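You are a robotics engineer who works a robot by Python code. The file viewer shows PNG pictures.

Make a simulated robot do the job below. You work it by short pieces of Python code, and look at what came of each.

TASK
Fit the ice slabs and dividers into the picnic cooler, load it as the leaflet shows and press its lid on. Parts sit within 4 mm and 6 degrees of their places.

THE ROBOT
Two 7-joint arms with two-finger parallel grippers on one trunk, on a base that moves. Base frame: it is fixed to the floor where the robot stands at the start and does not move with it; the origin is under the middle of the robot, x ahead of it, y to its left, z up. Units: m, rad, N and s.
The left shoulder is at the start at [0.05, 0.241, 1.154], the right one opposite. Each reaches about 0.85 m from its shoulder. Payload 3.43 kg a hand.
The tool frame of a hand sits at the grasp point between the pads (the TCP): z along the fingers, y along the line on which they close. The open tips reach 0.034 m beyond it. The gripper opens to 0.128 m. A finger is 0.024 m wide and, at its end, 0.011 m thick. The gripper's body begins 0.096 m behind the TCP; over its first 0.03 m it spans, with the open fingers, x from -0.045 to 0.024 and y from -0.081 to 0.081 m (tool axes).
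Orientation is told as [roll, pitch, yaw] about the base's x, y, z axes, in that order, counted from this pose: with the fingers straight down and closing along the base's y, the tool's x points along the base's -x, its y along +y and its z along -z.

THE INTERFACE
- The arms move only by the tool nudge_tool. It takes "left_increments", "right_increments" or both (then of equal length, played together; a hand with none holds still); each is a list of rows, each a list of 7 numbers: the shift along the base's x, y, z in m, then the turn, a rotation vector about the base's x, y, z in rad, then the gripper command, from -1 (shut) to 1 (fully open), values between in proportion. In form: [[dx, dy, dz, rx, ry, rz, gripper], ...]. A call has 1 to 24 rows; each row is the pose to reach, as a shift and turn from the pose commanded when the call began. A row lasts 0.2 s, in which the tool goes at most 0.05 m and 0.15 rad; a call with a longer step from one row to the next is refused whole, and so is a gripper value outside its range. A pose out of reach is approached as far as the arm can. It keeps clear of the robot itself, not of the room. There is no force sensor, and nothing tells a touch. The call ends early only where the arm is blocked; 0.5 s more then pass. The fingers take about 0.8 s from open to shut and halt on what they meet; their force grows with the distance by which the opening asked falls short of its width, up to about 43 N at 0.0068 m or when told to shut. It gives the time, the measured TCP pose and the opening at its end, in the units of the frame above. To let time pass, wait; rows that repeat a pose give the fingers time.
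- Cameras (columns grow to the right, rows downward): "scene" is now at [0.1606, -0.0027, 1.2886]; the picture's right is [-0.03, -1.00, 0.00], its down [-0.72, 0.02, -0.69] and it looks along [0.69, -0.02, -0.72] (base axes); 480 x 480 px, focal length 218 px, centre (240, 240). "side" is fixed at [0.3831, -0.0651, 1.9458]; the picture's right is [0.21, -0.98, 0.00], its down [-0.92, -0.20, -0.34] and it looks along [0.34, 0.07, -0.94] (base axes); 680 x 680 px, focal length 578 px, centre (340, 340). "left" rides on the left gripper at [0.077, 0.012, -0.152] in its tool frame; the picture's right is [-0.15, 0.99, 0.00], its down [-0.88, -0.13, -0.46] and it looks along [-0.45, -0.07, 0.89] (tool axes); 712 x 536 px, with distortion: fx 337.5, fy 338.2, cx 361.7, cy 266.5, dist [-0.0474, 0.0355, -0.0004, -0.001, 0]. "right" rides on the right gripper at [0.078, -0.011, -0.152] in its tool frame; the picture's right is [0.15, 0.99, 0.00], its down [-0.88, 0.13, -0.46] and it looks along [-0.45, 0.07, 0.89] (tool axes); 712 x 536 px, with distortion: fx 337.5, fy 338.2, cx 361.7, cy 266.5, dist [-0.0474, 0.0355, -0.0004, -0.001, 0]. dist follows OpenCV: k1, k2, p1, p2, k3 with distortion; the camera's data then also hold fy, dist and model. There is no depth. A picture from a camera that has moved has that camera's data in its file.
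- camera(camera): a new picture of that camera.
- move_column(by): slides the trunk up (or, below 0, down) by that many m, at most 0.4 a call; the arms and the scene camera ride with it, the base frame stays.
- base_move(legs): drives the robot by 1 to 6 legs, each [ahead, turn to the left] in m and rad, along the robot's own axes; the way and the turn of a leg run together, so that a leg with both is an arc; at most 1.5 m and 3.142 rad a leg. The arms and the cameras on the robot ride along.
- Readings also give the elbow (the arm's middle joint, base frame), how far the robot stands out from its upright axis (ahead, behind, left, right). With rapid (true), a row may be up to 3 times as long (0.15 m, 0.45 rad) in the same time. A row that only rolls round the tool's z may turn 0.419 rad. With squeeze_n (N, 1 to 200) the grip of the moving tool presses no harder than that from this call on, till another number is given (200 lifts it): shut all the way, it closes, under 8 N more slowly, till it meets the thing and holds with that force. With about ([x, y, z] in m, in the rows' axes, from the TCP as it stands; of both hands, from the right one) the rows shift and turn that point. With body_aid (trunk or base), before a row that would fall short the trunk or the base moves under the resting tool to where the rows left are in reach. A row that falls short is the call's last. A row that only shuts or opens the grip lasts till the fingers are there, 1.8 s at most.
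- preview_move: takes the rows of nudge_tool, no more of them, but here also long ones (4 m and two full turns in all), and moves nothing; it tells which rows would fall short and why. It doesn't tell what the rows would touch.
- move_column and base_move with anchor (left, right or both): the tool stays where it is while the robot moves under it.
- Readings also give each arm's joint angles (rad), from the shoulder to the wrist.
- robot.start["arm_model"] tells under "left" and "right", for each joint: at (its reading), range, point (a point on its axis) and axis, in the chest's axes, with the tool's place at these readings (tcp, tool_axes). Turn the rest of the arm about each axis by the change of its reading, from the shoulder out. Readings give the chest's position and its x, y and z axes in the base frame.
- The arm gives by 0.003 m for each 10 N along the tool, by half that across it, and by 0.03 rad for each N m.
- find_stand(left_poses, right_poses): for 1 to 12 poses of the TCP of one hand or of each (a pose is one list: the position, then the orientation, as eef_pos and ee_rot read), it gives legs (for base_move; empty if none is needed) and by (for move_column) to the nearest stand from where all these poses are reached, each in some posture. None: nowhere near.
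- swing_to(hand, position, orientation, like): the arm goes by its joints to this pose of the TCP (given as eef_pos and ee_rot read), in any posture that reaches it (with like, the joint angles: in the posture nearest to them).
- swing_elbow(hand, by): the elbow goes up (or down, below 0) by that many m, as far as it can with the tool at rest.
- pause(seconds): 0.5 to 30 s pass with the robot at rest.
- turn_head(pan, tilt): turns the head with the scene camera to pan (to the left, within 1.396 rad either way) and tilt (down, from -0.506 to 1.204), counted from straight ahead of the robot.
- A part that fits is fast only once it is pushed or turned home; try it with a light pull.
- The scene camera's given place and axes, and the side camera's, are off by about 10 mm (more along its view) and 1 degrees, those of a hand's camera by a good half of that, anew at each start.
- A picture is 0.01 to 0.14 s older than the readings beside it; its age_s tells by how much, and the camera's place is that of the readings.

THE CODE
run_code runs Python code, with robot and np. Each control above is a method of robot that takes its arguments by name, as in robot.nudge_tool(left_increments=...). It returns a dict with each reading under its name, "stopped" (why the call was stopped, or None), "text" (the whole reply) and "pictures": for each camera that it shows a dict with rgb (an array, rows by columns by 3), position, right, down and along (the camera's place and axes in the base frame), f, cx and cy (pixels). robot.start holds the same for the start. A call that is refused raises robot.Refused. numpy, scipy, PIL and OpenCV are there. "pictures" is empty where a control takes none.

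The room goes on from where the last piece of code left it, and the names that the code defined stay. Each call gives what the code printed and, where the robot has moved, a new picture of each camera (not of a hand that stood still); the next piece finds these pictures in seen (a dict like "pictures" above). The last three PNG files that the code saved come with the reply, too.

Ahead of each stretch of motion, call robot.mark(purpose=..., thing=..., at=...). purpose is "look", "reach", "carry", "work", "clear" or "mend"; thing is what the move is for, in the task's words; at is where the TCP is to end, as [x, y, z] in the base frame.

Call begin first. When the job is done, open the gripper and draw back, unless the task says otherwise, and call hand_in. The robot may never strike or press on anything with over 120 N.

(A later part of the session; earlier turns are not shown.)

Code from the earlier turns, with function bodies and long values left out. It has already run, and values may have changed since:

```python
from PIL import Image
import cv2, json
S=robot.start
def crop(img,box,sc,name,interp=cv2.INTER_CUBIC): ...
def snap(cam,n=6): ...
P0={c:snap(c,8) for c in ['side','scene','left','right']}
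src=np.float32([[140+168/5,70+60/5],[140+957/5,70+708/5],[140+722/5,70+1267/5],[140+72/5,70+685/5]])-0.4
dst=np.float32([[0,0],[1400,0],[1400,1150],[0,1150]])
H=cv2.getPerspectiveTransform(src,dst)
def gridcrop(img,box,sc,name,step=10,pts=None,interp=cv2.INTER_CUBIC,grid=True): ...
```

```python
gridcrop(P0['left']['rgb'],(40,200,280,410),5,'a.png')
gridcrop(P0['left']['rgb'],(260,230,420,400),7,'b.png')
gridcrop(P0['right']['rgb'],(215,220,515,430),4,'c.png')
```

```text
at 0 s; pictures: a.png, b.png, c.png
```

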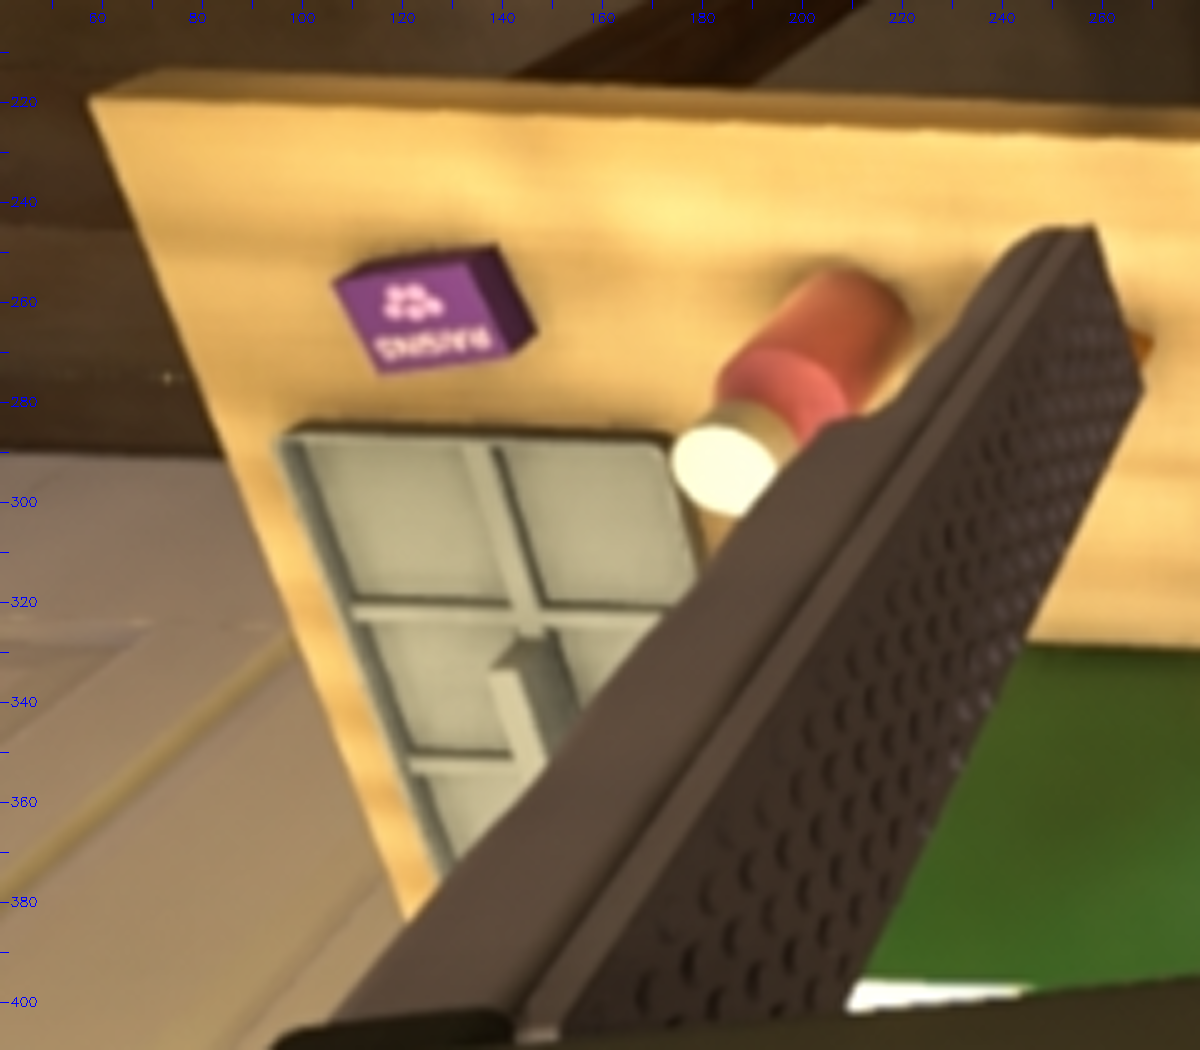

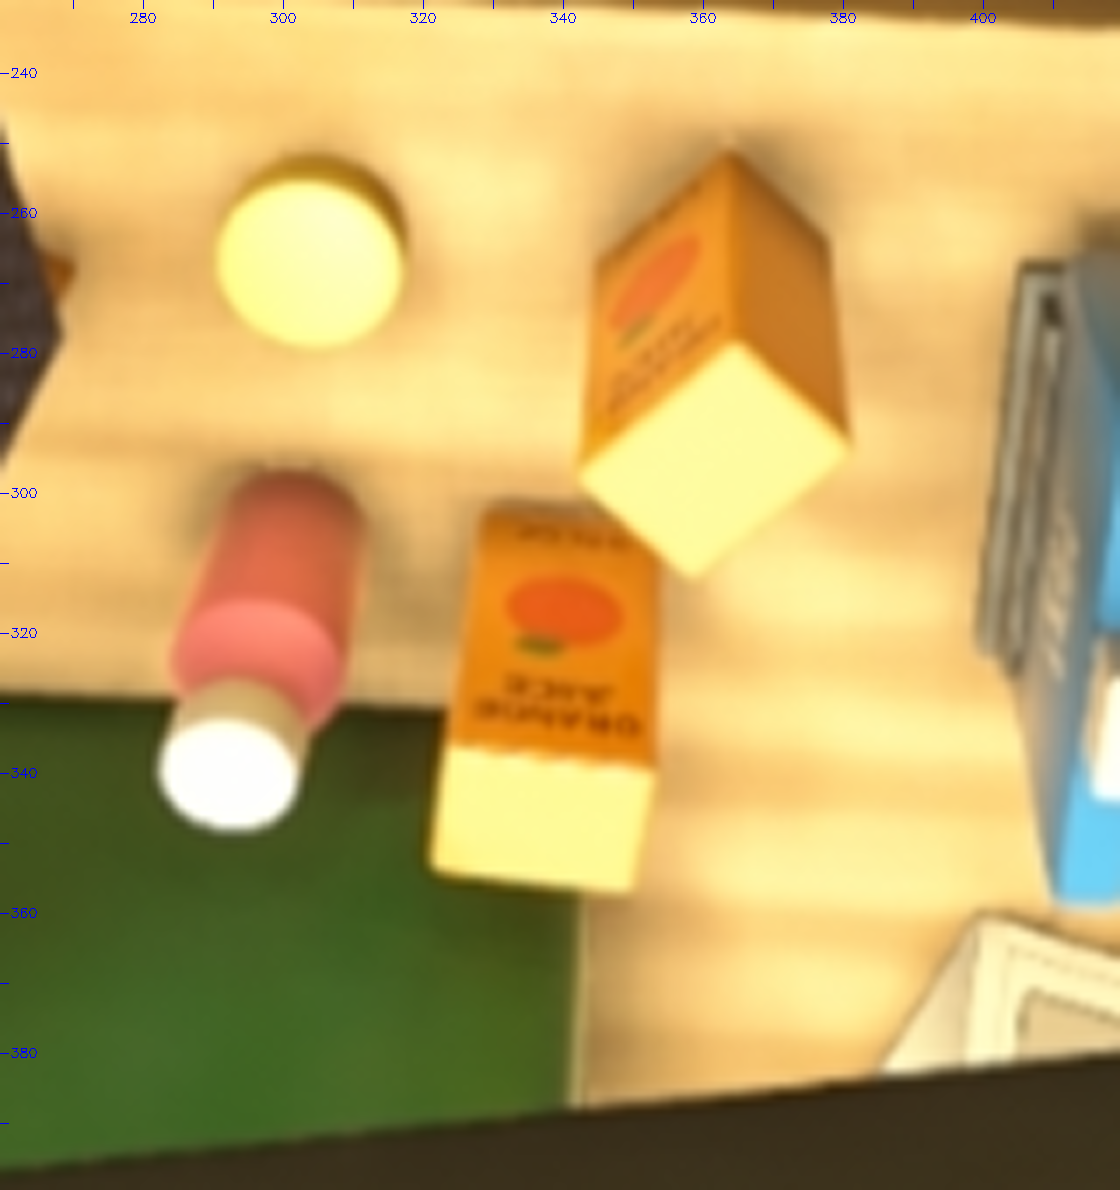

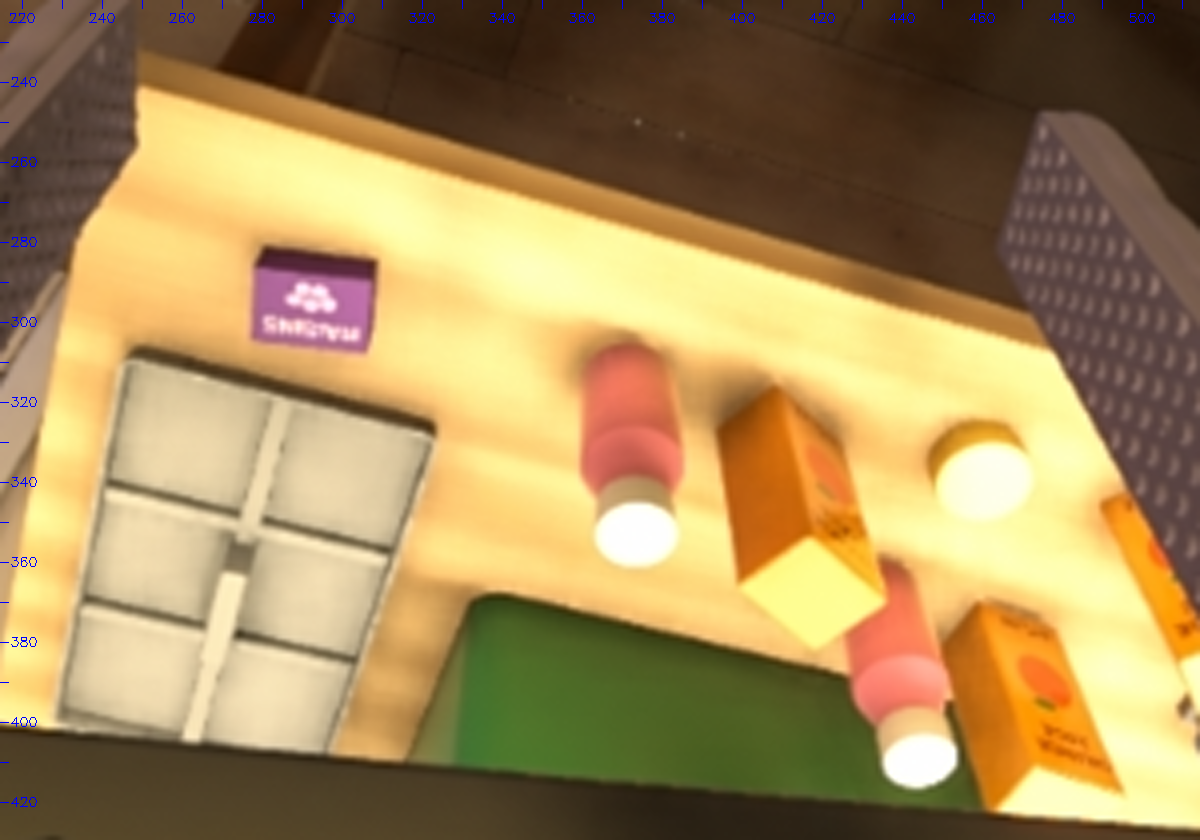

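```python
from scipy.optimize import least_squares
from scipy.spatial.transform import Rotation as Rot
VIEWS={}; OBS=[]; CAL={c:np.zeros(6) for c in ['side','scene','left','right']}
def addview(name,cam,p):
    v=dict(p); v['cam']=cam
    R=np.stack([p['right'],p['down'],p['along']],1); U,_,Vt=np.linalg.svd(R); v['R0']=U@Vt
    VIEWS[name]=v; return v
for c in P0: addview(c+'0',c,P0[c])
def campose(v,cal=None):
    e=(cal or CAL)[v['cam']]
    return v['position']+v['R0']@e[:3], v['R0']@Rot.from_rotvec(e[3:6]).as_matrix()
def proj(v,X,cal=None):
    if isinstance(v,str): v=VIEWS[v]
    p,R=campose(v,cal); X=np.asarray(X,float)
    c=(X-p)@R; x=c[...,0]/c[...,2]; y=c[...,1]/c[...,2]
    if 'dist' in v:
        k1,k2,p1,p2,k3=v['dist']; r2=x*x+y*y; f=1+k1*r2+k2*r2*r2+k3*r2**3
        x,y=x*f+2*p1*x*y+p2*(r2+2*x*x), y*f+p1*(r2+2*y*y)+2*p2*x*y
    return np.stack([v['f']*x+v['cx']-0.5, v.get('fy',v['f'])*y+v['cy']-0.5],-1)
def ray(v,uv):
    if isinstance(v,str): v=VIEWS[v]
    p,R=campose(v); uv=np.asarray(uv,float)
    x=(uv[...,0]+0.5-v['cx'])/v['f']; y=(uv[...,1]+0.5-v['cy'])/v.get('fy',v['f'])
    if 'dist' in v:
        k1,k2,p1,p2,k3=v['dist']; xd,yd=x.copy(),y.copy()
        for i in range(20):
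            r2=x*x+y*y; f=1+k1*r2+k2*r2*r2+k3*r2**3
            x,y=(xd-2*p1*x*y-p2*(r2+2*x*x))/f,(yd-p1*(r2+2*y*y)-2*p2*x*y)/f
    d=np.stack([x,y,np.ones_like(x)],-1)@R.T
    return p,d/np.linalg.norm(d,axis=-1,keepdims=True)
def onz(v,uv,z):
    p,d=ray(v,uv); return p+d*((z-p[2])/d[...,2])[...,None]
def tri(obs):
    A=np.zeros((3,3)); b=np.zeros(3)
    for v,uv in obs:
        p,d=ray(v,uv); M=np.eye(3)-np.outer(d,d); A+=M; b+=M@p
    return np.linalg.solve(A,b)
def cuv(org,sc,X,Y): return np.array([org[0]+X/sc-0.5,org[1]+Y/sc-0.5])
def ob(view,org,sc,sig=0.5,**k):
    for n,(X,Y) in k.items():
        OBS[:]=[o for o in OBS if not(o[0]==view and o[1]==n)]
        OBS.append((view,n,cuv(org,sc,X,Y),sig))
# side
ob('side0',(150,300),8,capA=(750,540),capB=(577,477),s1far=(466,178),s2far=(345,128),Lfar=(629,147),Lnear=(295,775),s1near=(215,648),s2near=(96,595),leafBR=(1078,190),Lnearb=(360,848))
ob('side0',(250,350),5,b1=(464,222),b2=(760,566),ch1=(359,456),c1a=(90,385),c1b=(197,336),c1c=(165,258),c1d=(58,303),c2a=(239,144),c2b=(339,197),c2c=(384,124),c2d=(284,70),c3a=(513,456),c3b=(590,545),c3c=(657,487),c3d=(581,399),r1a=(999,777),r1b=(1117,799),r1c=(1130,708),r1d=(1013,686),trA=(943,560),c1ab=(116,430),c3bb=(580,580),c2bb=(346,255))
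ob('side0',(305,220),6,ribL=(350,433),ribR=(871,648),trB=(1013,853))
ob('side0',(150,190),3,sig=0.8,b3=(1215,443),ch2=(1068,462),ch3=(1202,319),trC=(1153,585),trD=(1060,892))
ob('side0',(0,0),1,sig=0.8,tabFR=(499.5,550),tabFL=(50,357))
# scene
ob('scene0',(105,185),10,capA=(683,243),capB=(538,226),s1far=(441,162),s2far=(339,152),Lfar=(565,132),Lnear=(306,505),s1near=(235,436),s2near=(127,425),leafBR=(915,236),Lnearb=(392,663),c1a=(900,518),c1b=(1048,445),c1c=(978,383),c1d=(840,450),c1ab=(947,736))
ob('scene0',(205,145),8,b1=(286,547),b2=(697,740),b3=(1120,244),ch1=(226,859),ch2=(912,399),ch3=(993,255),c2a=(42,536),c2b=(157,553),c2c=(186,495),c2d=(75,481),c3a=(394,702),c3b=(505,760),c3c=(562,703),c3d=(454,649),trA=(838,838),trB=(812,479),trC=(1106,501),ribL=(264,211),ribR=(683,246),c3bb=(487,932),c2bb=(161,732))
ob('scene0',(0,0),1,sig=0.8,tabFR=(375,291),tabFL=(41,248))
# left
ob('left0',(390,240),8,capA=(263,763),capB=(503,771),s1far=(755,945),s2far=(915,948),Lfar=(570,1020),Lnear=(755,262),s1near=(902,398),leafBR=(85,962),Lnearb=(645,110))
ob('left0',(40,200),5,tabFR=(88,99),r1a=(470,262),r1b=(333,283),r1c=(379,376),r1d=(508,356),b2=(725,468),trD=(274,436))
ob('left0',(260,230),7,ch1=(310,264),b1=(228,775),c1a=(736,342),c1b=(578,474),c1c=(692,579),c1d=(853,446),c2a=(657,770),c2b=(447,743),c2c=(429,871),c2d=(634,894),c1ab=(730,148))
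ob('left0',(0,0),1,sig=0.8,tabFL=(672,244))
# right
ob('right0',(215,220),4,b2=(636,534),b1=(919,760),ch1=(983,479),r1a=(374,277),r1b=(254,266),r1c=(251,341),r1d=(367,353),c3a=(810,536),c3b=(887,600),c3c=(816,649),c3d=(738,586),trA=(438,434),trD=(125,358),trC=(54,722))
PTS={}
def bundle(verbose=True,same=[]):
    names=sorted({o[1] for o in OBS if sum(q[1]==o[1] for q in OBS)>1})
    X0=[tri([(o[0],o[2]) for o in OBS if o[1]==n]) for n in names]
    cams=list(CAL); idx={n:i for i,n in enumerate(names)}
    byv={}
    for o in OBS:
        if o[1] in idx: byv.setdefault(o[0],[]).append(o)
    pr={'side':[.008,.008,.012,.013,.013,.013],'scene':[.008,.008,.012,.013,.013,.013],'left':[.004,.004,.005,.007,.007,.007],'right':[.004,.004,.005,.007,.007,.007]}
    def res(x):
        cal={c:x[6*i:6*i+6] for i,c in enumerate(cams)}; X=x[24:].reshape(-1,3); r=[]
        for v,os in byv.items():
            r.append(((proj(v,X[[idx[o[1]] for o in os]],cal)-np.array([o[2] for o in os]))/np.array([o[3] for o in os])[:,None]).ravel())
        for c in cams: r.append(cal[c]/np.array(pr[c]))
        for g in same:
            z=X[[idx[n] for n in g if n in idx],2]; r.append((z-z.mean())/0.0004)
        return np.concatenate(r)
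    s=least_squares(res,np.concatenate([CAL[c] for c in cams]+X0),loss='soft_l1',x_scale=0.01)
    for i,c in enumerate(cams): CAL[c]=s.x[6*i:6*i+6].copy()
    for n in names: PTS[n]=s.x[24:].reshape(-1,3)[idx[n]].copy()
    if verbose:
        for c in cams: print(c,np.round(CAL[c]*1000,1))
        for n in names: print(n,np.round(PTS[n],4),[(o[0],np.round(proj(o[0],PTS[n])-o[2],1).tolist()) for o in OBS if o[1]==n and np.abs(proj(o[0],PTS[n])-o[2]).max()>0.7])
SAME=[['b1','b2','b3'],['ch1','ch2','ch3'],['c%d%s'%(i,j) for i in (1,2,3) for j in 'abcd'],['tabFR','tabFL','c1ab','c2bb','c3bb'],['trA','trB','trC','trD']]
bundle(same=SAME)
```

```text
side [ 2.  -0.   2.8 -0.1  3.7 -2.7]
scene [ 0.6 -7.7 -3.6  2.4 -3.4  0.6]
left [ 0.6  0.5 -2.7  3.7  3.2 -2.5]
right [ 0.1 -2.1  3.7  0.4  3.1 10.9]
Lfar [0.7658 0.2384 0.8748] []
Lnear [0.594  0.2726 0.8719] []
Lnearb [0.5924 0.2708 0.8089] []
b1 [ 0.6573 -0.018   0.8922] []
b2 [ 0.5555 -0.1486  0.8921] []
b3 [ 0.8569 -0.3967  0.8922] []
c1a [0.568  0.1042 0.8909] []
c1ab [0.5693 0.1042 0.797 ] []
c1b [0.5938 0.069  0.8909] []
c1c [0.6208 0.0883 0.8909] []
c1d [0.5949 0.1239 0.8908] []
c2a [0.6695 0.0725 0.8909] []
c2b [0.6567 0.0299 0.8909] []
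c2bb [0.6585 0.0312 0.797 ] []
c2c [0.6896 0.0194 0.891 ] []
c2d [0.7024 0.0625 0.8909] []
c3a [ 0.5756 -0.0543  0.8908] [('scene0', [1.0, 0.5]), ('right0', [17.4, 15.3])]
c3b [ 0.5504 -0.0849  0.8911] [('side0', [-1.2, -0.4]), ('right0', [-18.2, -15.5])]
c3bb [ 0.5513 -0.0879  0.797 ] []
c3c [ 0.5762 -0.106   0.8911] [('right0', [-18.3, -15.8])]
c3d [ 0.6014 -0.075   0.8908] [('side0', [0.7, 0.3]), ('right0', [18.0, 14.2])]
capA [0.665  0.1751 0.905 ] []
capB [0.6704 0.2176 0.9083] []
ch1 [0.5764 0.0064 0.8137] []
ch2 [ 0.8557 -0.323   0.8137] []
ch3 [ 0.9849 -0.4035  0.8137] []
leafBR [0.8079 0.1411 0.7961] []
r1a [ 0.5116 -0.256   0.8118] []
r1b [ 0.5122 -0.3016  0.8131] []
r1c [ 0.5457 -0.3015  0.8148] []
r1d [ 0.5444 -0.2559  0.8155] []
ribL [ 0.862  -0.0145  0.9133] []
ribR [ 0.8231 -0.1914  0.9152] []
s1far [0.7486 0.275  0.877 ] []
s1near [0.6188 0.2969 0.8808] [('scene0', [0.2, -0.9])]
s2far [0.755  0.3082 0.8767] []
s2near [0.626  0.3313 0.876 ] []
tabFL [0.6286 0.6004 0.7969] []
tabFR [ 0.4488 -0.3608  0.7969] [('side0', [-0.9, 1.8])]
trA [ 0.5867 -0.2241  0.8077] [('scene0', [0.7, -0.4])]
trB [ 0.804  -0.2638  0.8077] []
trC [ 0.7823 -0.3916  0.8078] []
trD [ 0.5655 -0.3536  0.8078] []
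at 0 s; pictures: none, as the robot has not moved
```

```python
ob('right0',(215,220),4,c3b=(810,536),c3a=(887,600),c3d=(816,649),c3c=(738,586))
bundle(same=SAME)
gridcrop(P0['right']['rgb'],(300,0,712,240),3,'a.png',step=20)
gridcrop(P0['side']['rgb'],(0,400,560,680),2,'b.png',step=20)
gridcrop(P0['side']['rgb'],(350,190,600,400),5,'c.png',step=10)
```

```text
side [ 2.6  0.2  0.6  0.7  3.3 -3.1]
scene [ 1.5 -7.5 -4.3  1.8 -4.6  0.7]
left [ 0.5  0.4 -2.8  4.   4.2 -2.7]
right [ 0.5 -1.8  5.1  2.   0.7 10.8]
Lfar [0.767  0.2393 0.8734] []
Lnear [0.5945 0.2735 0.8706] []
Lnearb [0.593  0.2718 0.8072] []
b1 [ 0.6584 -0.0183  0.8901] []
b2 [ 0.5562 -0.1494  0.8902] []
b3 [ 0.8589 -0.3982  0.8902] []
c1a [0.5684 0.1045 0.8897] []
c1ab [0.5699 0.1045 0.795 ] []
c1b [0.5943 0.0692 0.8897] []
c1c [0.6215 0.0885 0.8898] []
c1d [0.5955 0.1242 0.8896] []
c2a [0.6702 0.0728 0.8897] []
c2b [0.6574 0.03   0.8897] []
c2bb [0.6595 0.0313 0.795 ] []
c2c [0.6905 0.0195 0.8898] []
c2d [0.7032 0.0627 0.8897] []
c3a [ 0.5764 -0.0527  0.8898] []
c3b [ 0.5503 -0.0872  0.8897] []
c3bb [ 0.5519 -0.0882  0.795 ] []
c3c [ 0.5765 -0.1081  0.8897] []
c3d [ 0.6028 -0.0737  0.8899] []
capA [0.6658 0.1756 0.9037] []
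capB [0.6712 0.2183 0.9071] []
ch1 [0.5774 0.0062 0.8111] []
ch2 [ 0.8579 -0.3243  0.811 ] []
ch3 [ 0.9877 -0.4051  0.811 ] []
leafBR [0.8095 0.1418 0.7941] []
r1a [ 0.5122 -0.2569  0.81  ] [('side0', [-0.4, -0.7])]
r1b [ 0.5128 -0.3025  0.8113] []
r1c [ 0.5464 -0.3025  0.8129] []
r1d [ 0.5451 -0.2568  0.8137] []
ribL [ 0.8638 -0.0145  0.9118] []
ribR [ 0.8248 -0.1921  0.9136] []
s1far [0.7497 0.276  0.8756] []
s1near [0.6194 0.2979 0.8796] [('scene0', [0.2, -0.9])]
s2far [0.7561 0.3094 0.8753] []
s2near [0.6266 0.3325 0.8748] []
tabFL [0.6293 0.603  0.795 ] []
tabFR [ 0.4492 -0.362   0.795 ] [('side0', [-0.9, 1.8])]
trA [ 0.5875 -0.2249  0.8055] []
trB [ 0.8058 -0.2647  0.8055] []
trC [ 0.7837 -0.393   0.8056] []
trD [ 0.5663 -0.3548  0.8056] []
at 0 s; pictures: a.png, b.png, c.png
```

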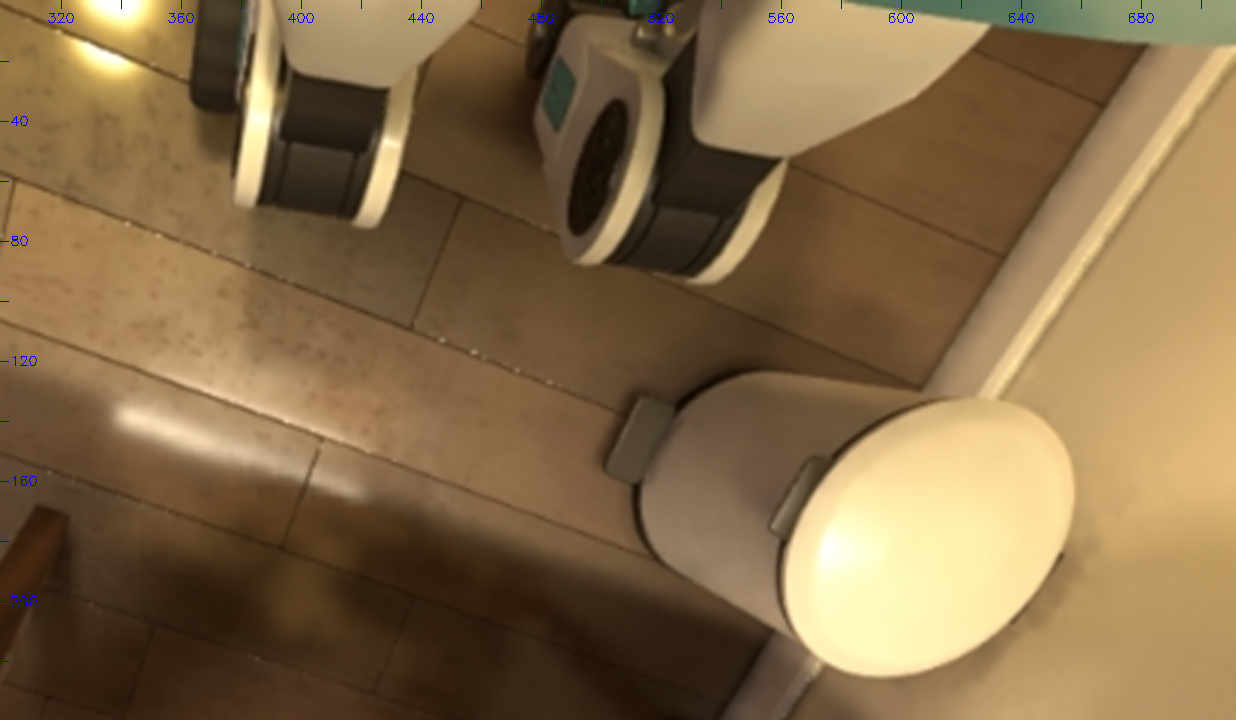

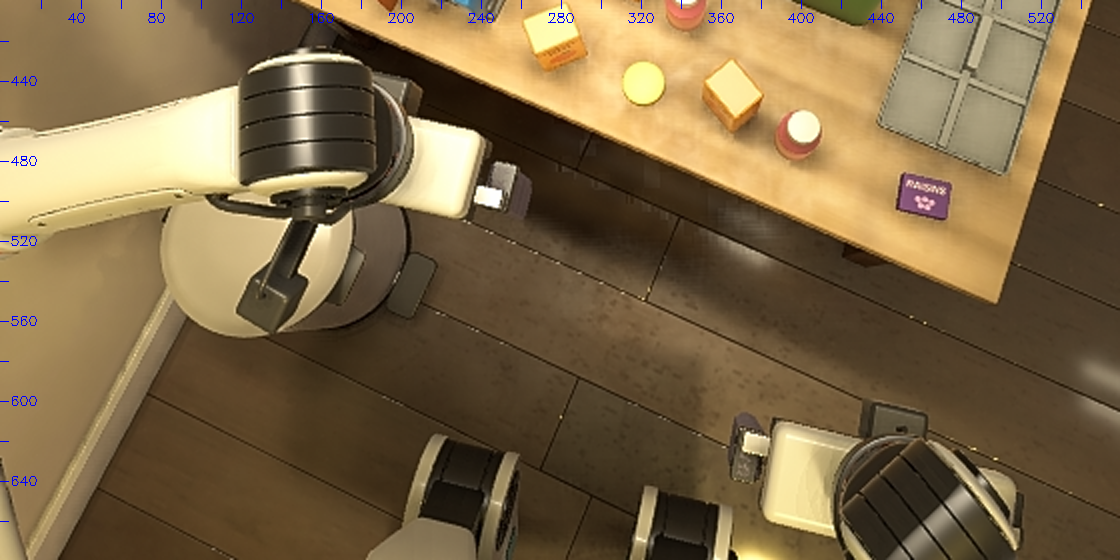

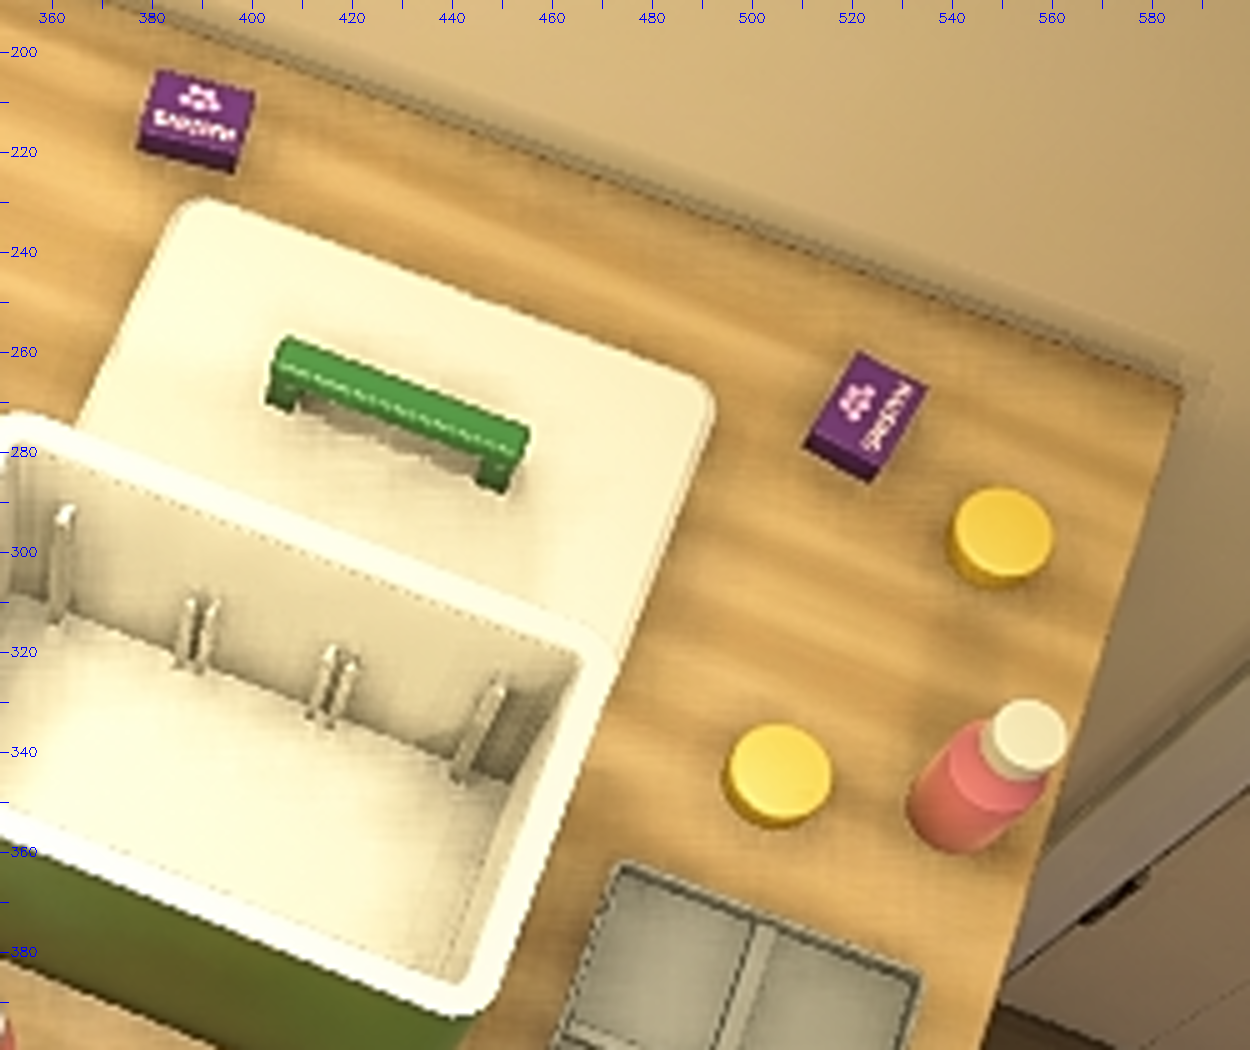

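```python
np.set_printoptions(precision=4,suppress=True,linewidth=160)
ZT=0.795
sd=lambda X,Y:cuv((305,220),6,X,Y); sc_=lambda X,Y:cuv((205,145),8,X,Y)
inner={'FL':(sd(123,720),sc_(140,283)),'BL':(sd(288,350),sc_(205,121)),'BR':(sd(968,603),sc_(760,158)),'FR':(sd(822,1002),sc_(770,333))}
for k,(a,b) in inner.items(): print(k,tri([('side0',a),('scene0',b)]))
print('rib pairs',[tri([('side0',sd(*a)),('scene0',sc_(*b))]) for a,b in [((500,543),(388,290)),((526,549),(411,291)),((668,602),(525,301)),((692,613),(541,304))]])
for z in (0.80,0.807):print('floor corners',onz('side0',sd(283,528),z),onz('side0',sd(882,757),z))
s2=lambda X,Y:cuv((350,190),5,X,Y)
print('r2',onz('side0',np.array([s2(157,70),s2(254,93),s2(239,153),s2(140,129)]),0.812))
print('r3',onz('side0',np.array([s2(858,352),s2(927,387),s2(877,462),s2(806,429)]),0.812))
print('r1',onz('side0',np.array([cuv((250,350),5,*p) for p in [(999,777),(1117,799),(1130,708),(1013,686)]]),0.812))
for z in (0.83,0.85):print('handle',onz('side0',np.array([s2(283,336),s2(530,428),s2(521,457),s2(271,365)]),z))
print('handle feet',onz('side0',np.array([s2(266,402),s2(503,493)]),0.82))
print('table back',onz('side0',np.array([s2(160,15),s2(1183,390)]),ZT))
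print('knee L',tri([('side0',(238,620)),('right0',cuv((300,0),3,650,272)),('scene0',(192,446))]))
print('knee R',tri([('side0',(343,647)),('right0',cuv((300,0),3,305,215)),('scene0',(286,443))]))
print('leg foot',onz('right0',cuv((300,0),3,52,510),0), onz('scene0',(298,358),0),onz('scene0',(149,333),0))
print('bin pedal',tri([('right0',cuv((300,0),3,625,440)),('side0',(206,543))]))
print('left wall floor',onz('side0',np.array([[100,545],[32,675]]),0))
print('leaflet top',tri([('side0',cuv((140,70),5,957,708)),('scene0',cuv((100,90),4,450,108))]), 'bottom left',tri([('side0',cuv((140,70),5,72,685)),('scene0',cuv((100,90),4,72,355))]))
```

```text
FL [0.735  0.0324 0.9544]
BL [0.8702 0.0092 0.9502]
BR [ 0.8298 -0.2164  0.9505]
FR [ 0.6921 -0.19    0.956 ]
rib pairs [array([ 0.8497, -0.0696,  0.8801]), array([ 0.8496, -0.0792,  0.8796]), array([ 0.8412, -0.129 ,  0.8786]), array([ 0.8395, -0.1367,  0.8779])]
floor corners [0.8738 0.0075 0.8   ] [ 0.8334 -0.2158  0.8   ]
floor corners [0.8708 0.007  0.807 ] [ 0.8306 -0.2149  0.807 ]
r2 [[ 1.1364 -0.0054  0.812 ]
 [ 1.1339 -0.0509  0.812 ]
 [ 1.1013 -0.0499  0.812 ]
 [ 1.104  -0.0037  0.812 ]]
r3 [[ 1.0606 -0.3347  0.812 ]
 [ 1.0499 -0.3661  0.812 ]
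 [ 1.0087 -0.3485  0.812 ]
 [ 1.018  -0.3165  0.812 ]]
r1 [[ 0.5108 -0.2574  0.812 ]
 [ 0.5123 -0.3022  0.812 ]
 [ 0.5466 -0.3025  0.812 ]
 [ 0.5452 -0.2577  0.812 ]]
handle [[ 1.0038 -0.0853  0.83  ]
 [ 0.9828 -0.1966  0.83  ]
 [ 0.9683 -0.1949  0.83  ]
 [ 0.9888 -0.0827  0.83  ]]
handle [[ 0.9927 -0.085   0.85  ]
 [ 0.9721 -0.1943  0.85  ]
 [ 0.9579 -0.1926  0.85  ]
 [ 0.9779 -0.0824  0.85  ]]
handle feet [[ 0.976  -0.0838  0.82  ]
 [ 0.955  -0.191   0.82  ]]
table back [[ 1.1775 -0.0001  0.795 ]
 [ 1.0829 -0.4823  0.795 ]]
knee L [0.1752 0.1377 0.4041]
knee R [ 0.1754 -0.131   0.4241]
leg foot [ 0.4988 -0.3338  0.    ] [ 0.5056 -0.3255  0.    ] [0.6626 0.5167 0.    ]
bin pedal [ 0.3211  0.3482 -0.0204]
left wall floor [[ 0.2444  0.67    0.    ]
 [-0.1404  0.7383 -0.    ]]
leaflet top [0.9341 0.0641 1.0647] bottom left [1.0246 0.5053 0.7982]
at 0 s; pictures: none, as the robot has not moved
```

```python
AM=S['arm_model']
R0T=np.diag([-1.,1.,-1.])
def ori(yaw=0,pitch=0,roll=0):
    # tool rotation matrix
    return Rot.from_euler('xyz',[roll,pitch,yaw]).as_matrix()@R0T
def rpy(R): return Rot.from_matrix(R@R0T.T).as_euler('xyz')
def Rm(e): return Rot.from_euler('xyz',e).as_matrix()@R0T
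def fk(hand,q):
    m=AM[hand]; R=np.eye(3); t=np.zeros(3); pts=[];axs=[]
    for i in range(7):
        p=R@np.array(m['point'][i])+t; a=R@np.array(m['axis'][i]); a/=np.linalg.norm(a)
        pts.append(p);axs.append(a)
        Q=Rot.from_rotvec(a*(q[i]-m['at'][i])).as_matrix()
        R=Q@R; t=Q@(t-p)+p
    return R@np.array(m['tcp'])+t, R@np.array(m['tool_axes']).T, np.array(pts), np.array(axs)
for h in ('left','right'):
    p,R,pts,_=fk(h,S[h+'_joint angles']); print(p+S['chest position'],S[h+'_eef_pos'],rpy(R))
YC=-0.182
tests={'rack+cooler L':dict(left_poses=[[0.67,0.2,0.93,0,0,YC+1.57],[0.69,0.32,0.89,0,0,YC],[0.763,-0.193,0.93,0,0,YC-1.57],[0.763,-0.193,1.1,0,0,YC-1.57]]),
'lid':dict(right_poses=[[0.975,-0.139,0.87,0,0,YC+1.57]]),
'r2':dict(right_poses=[[1.119,-0.027,0.835,0,0,0]]),
'r2t':dict(right_poses=[[1.10,-0.027,0.83,0,-0.6,0]]),
'r2tL':dict(left_poses=[[1.10,-0.027,0.83,0,-0.6,0]]),
'ch3':dict(right_poses=[[0.988,-0.405,0.835,0,0,0]]),
}
for k,a in tests.items():
    try:
        r=robot.find_stand(**a); print(k,r['text'])
    except Exception as e: print(k,e)
```

```text
[0.4258 0.1186 1.1393] [0.4255, 0.1196, 1.1388] [-0.001   0.0003  0.0018]
[ 0.3135 -0.2034  1.1157] [0.3119, -0.2033, 1.1155] [ 0.0009 -0.001  -0.0007]
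rack+cooler L legs: [[0.0, -0.588], [0.2704, 0.0], [0.0, 0.065]]
by: 0.0
lid legs: [[0.3, 0.0], [0.0, 1.047]]
by: -0.2
r2 legs: None
by: None
r2t legs: [[0.3, 0.0], [0.0, 1.047]]
by: -0.2
r2tL legs: [[0.3, 0.0], [0.0, -1.047]]
by: -0.2
ch3 legs: [[0.0, -0.785], [0.9546, 0.0], [0.0, 1.309]]
by: 0.0
at 0 s; pictures: scene, side
```

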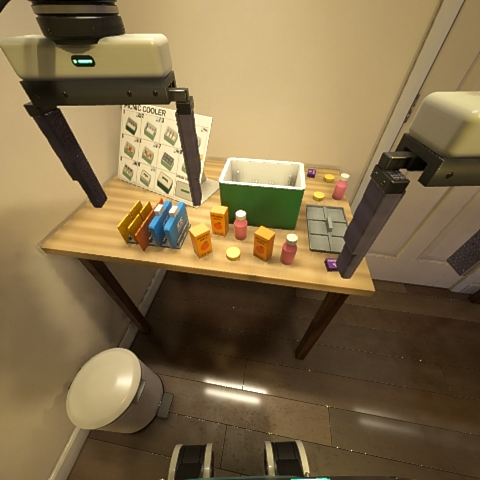

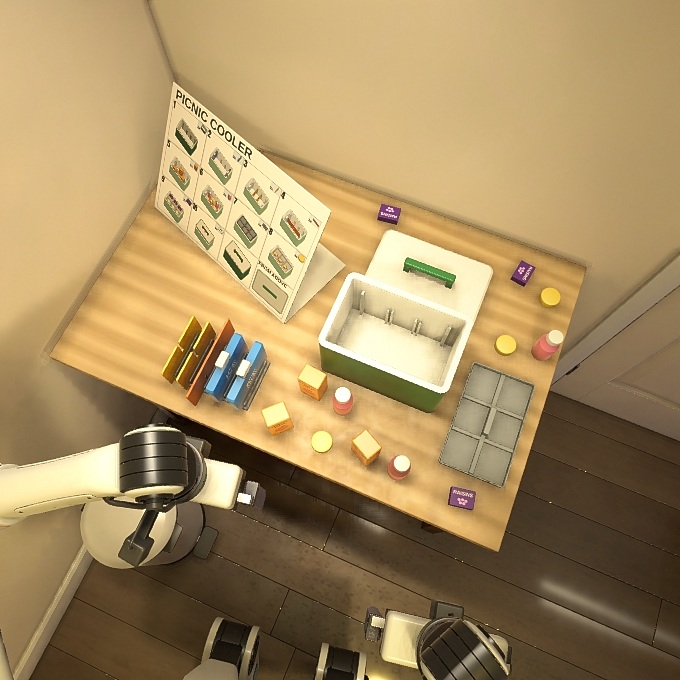

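```python
def toolpts(pos,R,pts): return np.asarray(pos)+np.asarray(pts)@R.T
def drawlines(view,box,sc,lines,name,img=None,cols=None,step=20):
    v=VIEWS[view]
    c=gridcrop(v['rgb'] if img is None else img,box,sc,None,step=step)
    for i,L in enumerate(lines):
        L=np.asarray(L,float)
        if len(L)>1:
            L=np.concatenate([np.linspace(L[j],L[j+1],8) for j in range(len(L)-1)])
        uv=(proj(v,L)-np.array(box[:2])+0.5)*sc
        col=cols[i] if cols else (255,0,255)
        if len(uv)==1: cv2.drawMarker(c,tuple(np.round(uv[0]).astype(int).tolist()),col,cv2.MARKER_CROSS,11,1)
        else: cv2.polylines(c,[np.round(uv*16).astype(np.int32)],False,col,1,cv2.LINE_AA,4)
    if name: Image.fromarray(c).save(name)
    return c
def fingerlines(pos,R,w):
    L=[]
    for s in (-1,1):
        for z in (0.034,0.0,-0.03,-0.06):
            L.append(toolpts(pos,R,[[-.012,s*w/2,z],[.012,s*w/2,z],[.012,s*(w/2+.011),z],[-.012,s*(w/2+.011),z],[-.012,s*w/2,z]]))
        for x in (-.012,.012):
            L.append(toolpts(pos,R,[[x,s*w/2,0.034],[x,s*w/2,-0.08]]))
    return L
Lf=fingerlines(S['left_eef_pos'],Rm(S['left_ee_rot']),0.128); Rf=fingerlines(S['right_eef_pos'],Rm(S['right_ee_rot']),0.128)
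drawlines('scene0',(0,0,480,300),3,Lf+Rf,'a.png')
drawlines('left0',(0,180,712,536),2,Lf,'b.png')
drawlines('right0',(0,180,712,536),2,Rf,'c.png')
```

```text
at 0 s; pictures: a.png, b.png, c.png
```

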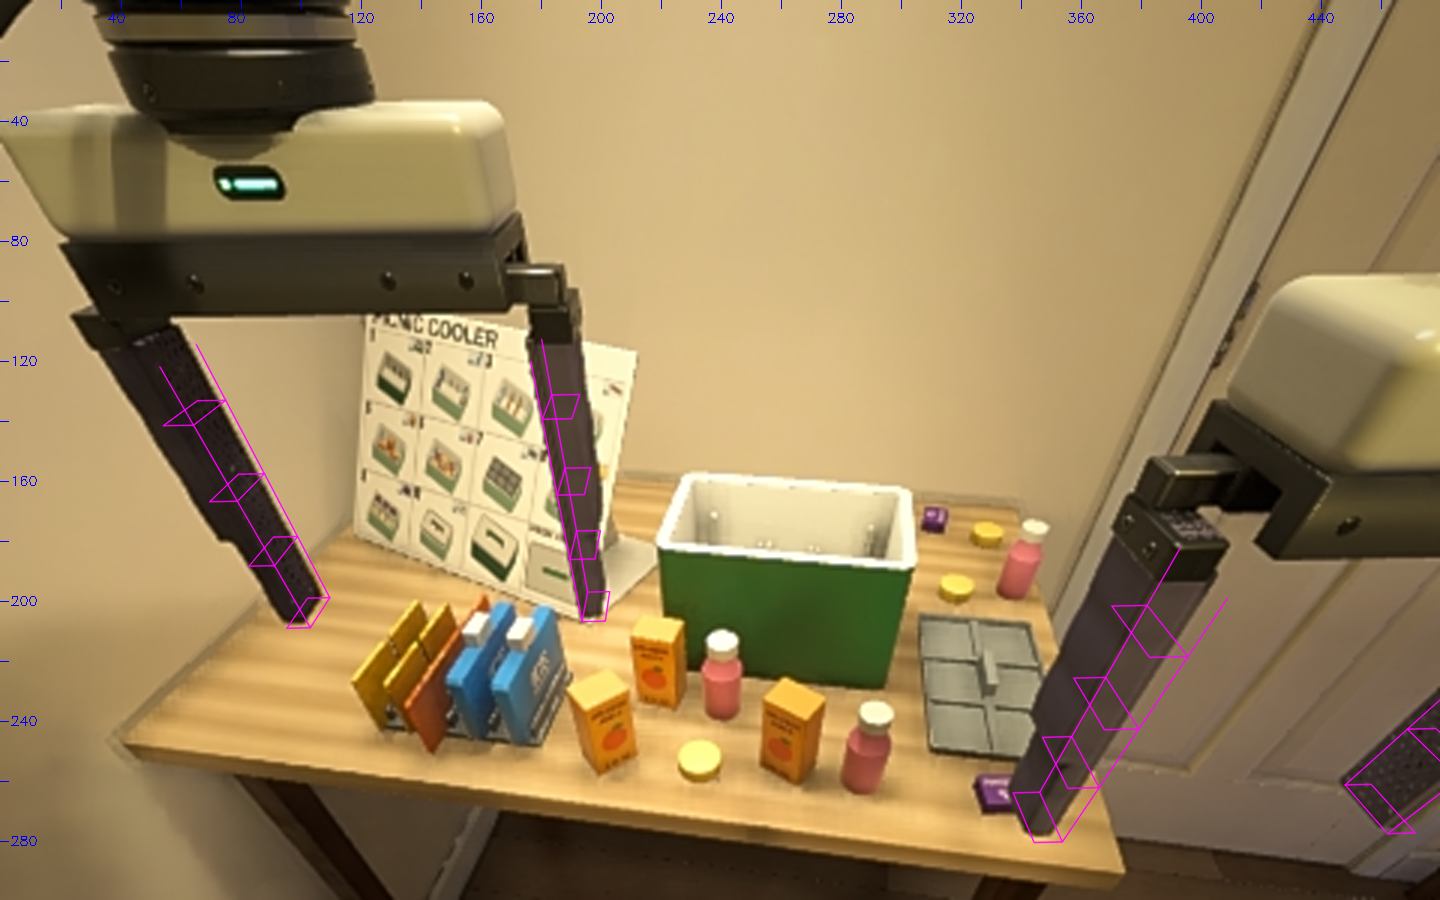

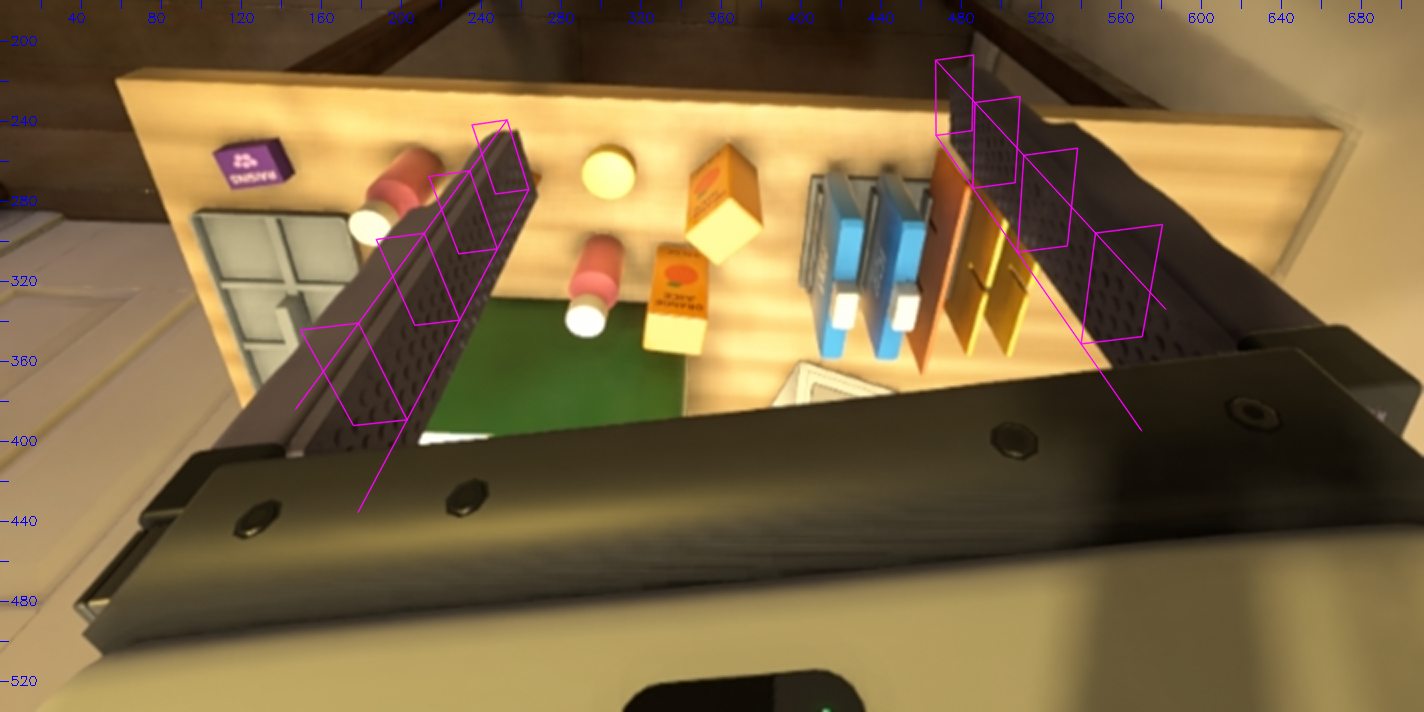

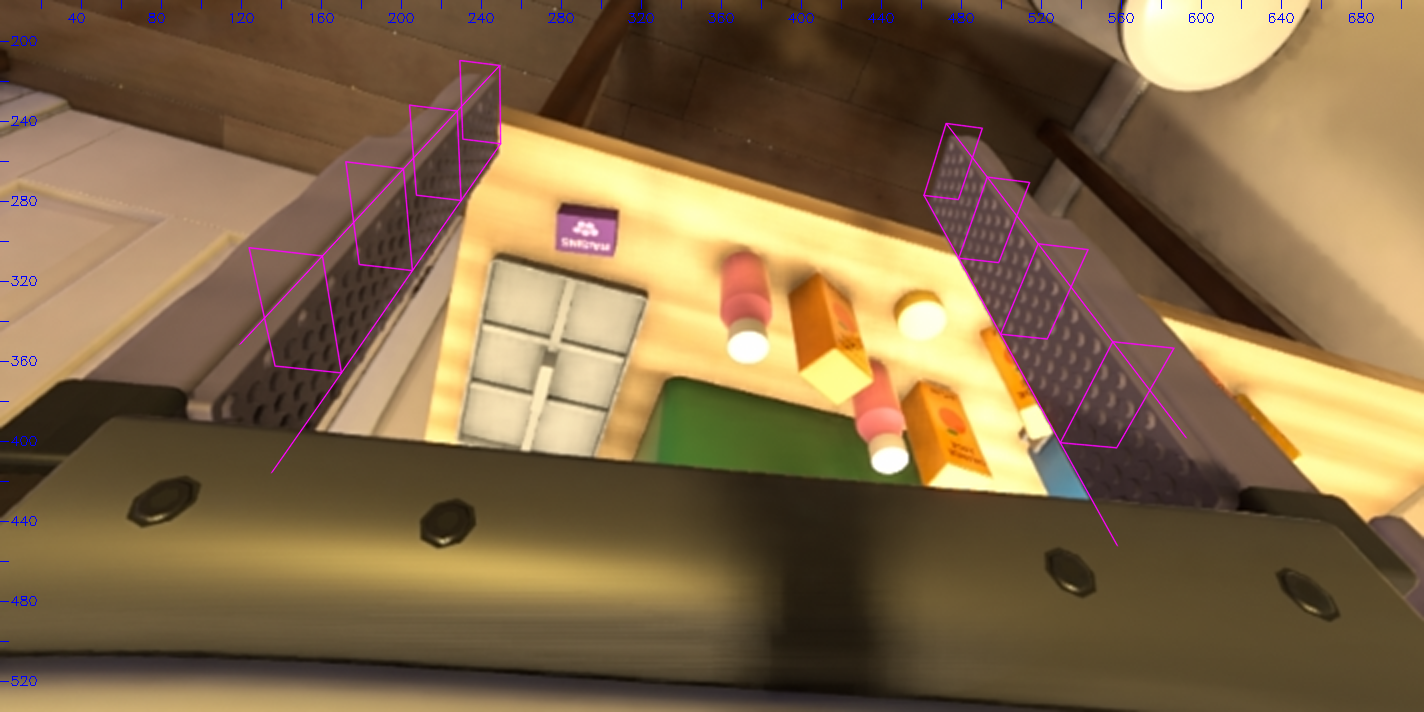

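```python
robot.mark(purpose="reach",thing="ice slabs in the rack",at=[0.72,0.02,1.139])
r=robot.base_move(legs=[[0.285,-0.182]])
print(r['text']); LAST=r
```

```text
clock: 2.3
left_eef_pos: [0.7205, 0.0152, 1.1393]
left_ee_rot: [0.0, 0.0, -0.18]
left_width: 0.128
left_joint angles: [1.925, 0.496, -1.325, 1.611, -1.218, 1.955, -1.918]
left_elbow: [0.6585, 0.2832, 1.2567]
right_eef_pos: [0.5518, -0.2814, 1.1156]
right_ee_rot: [0.0, 0.001, -0.181]
right_width: 0.1283
right_joint angles: [-0.204, 2.459, 0.707, 2.131, -0.66, 1.374, -2.251]
right_elbow: [0.3173, -0.4681, 1.3967]
trunk travel left (down, up): [-0.325, 0.076]
robot x, y, heading: [0.2792, -0.0269, -0.182]
stands out: [0.469, 0.28, 0.438, 0.498]
chest position: [0.2825, -0.0248, 1.1547]
chest axes: [[0.9836, -0.1805, -0.0002], [0.1805, 0.9836, 0.0], [0.0002, -0.0001, 1.0]]
head pan, tilt: [-0.03, 0.81]
at 2 s; pictures: scene, right, left, side
```

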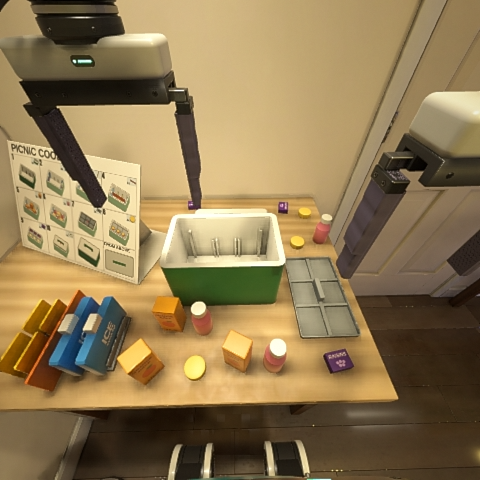

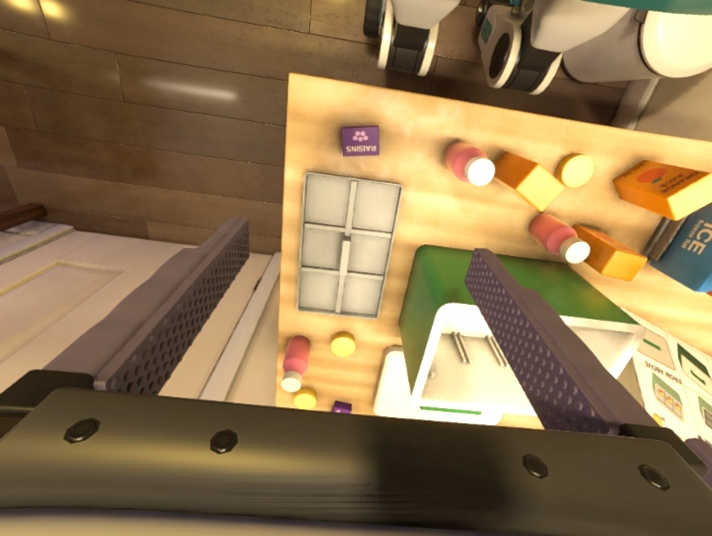

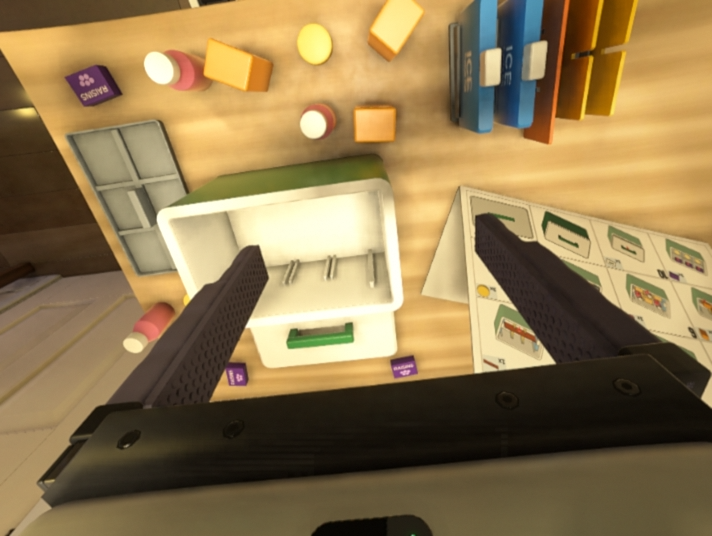

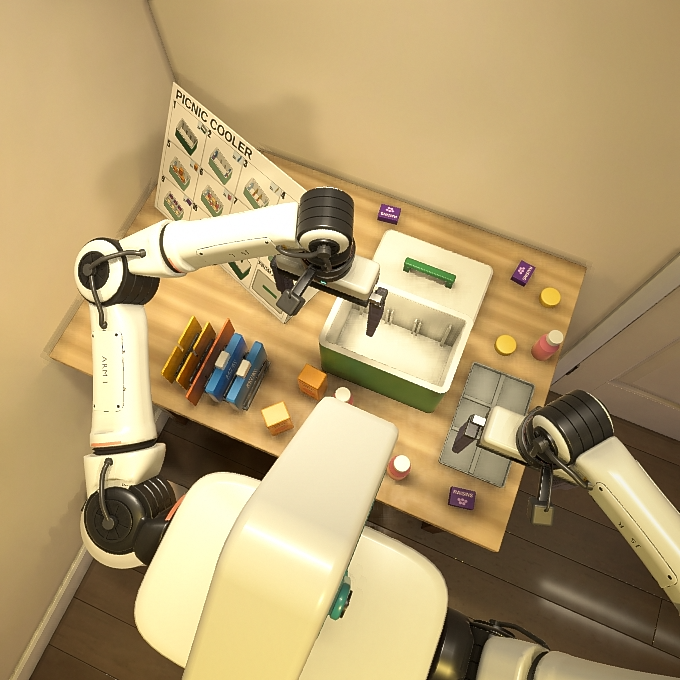

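```python
for c in ['scene','left','right','side']: addview(c+'1',c,snap(c,6))
gridcrop(VIEWS['left1']['rgb'],(140,140,420,390),5,'a.png')
gridcrop(VIEWS['left1']['rgb'],(430,0,650,160),6,'b.png')
gridcrop(VIEWS['left1']['rgb'],(50,0,430,160),4,'c.png')
```

```text
at 2 s; pictures: a.png, b.png, c.png
```

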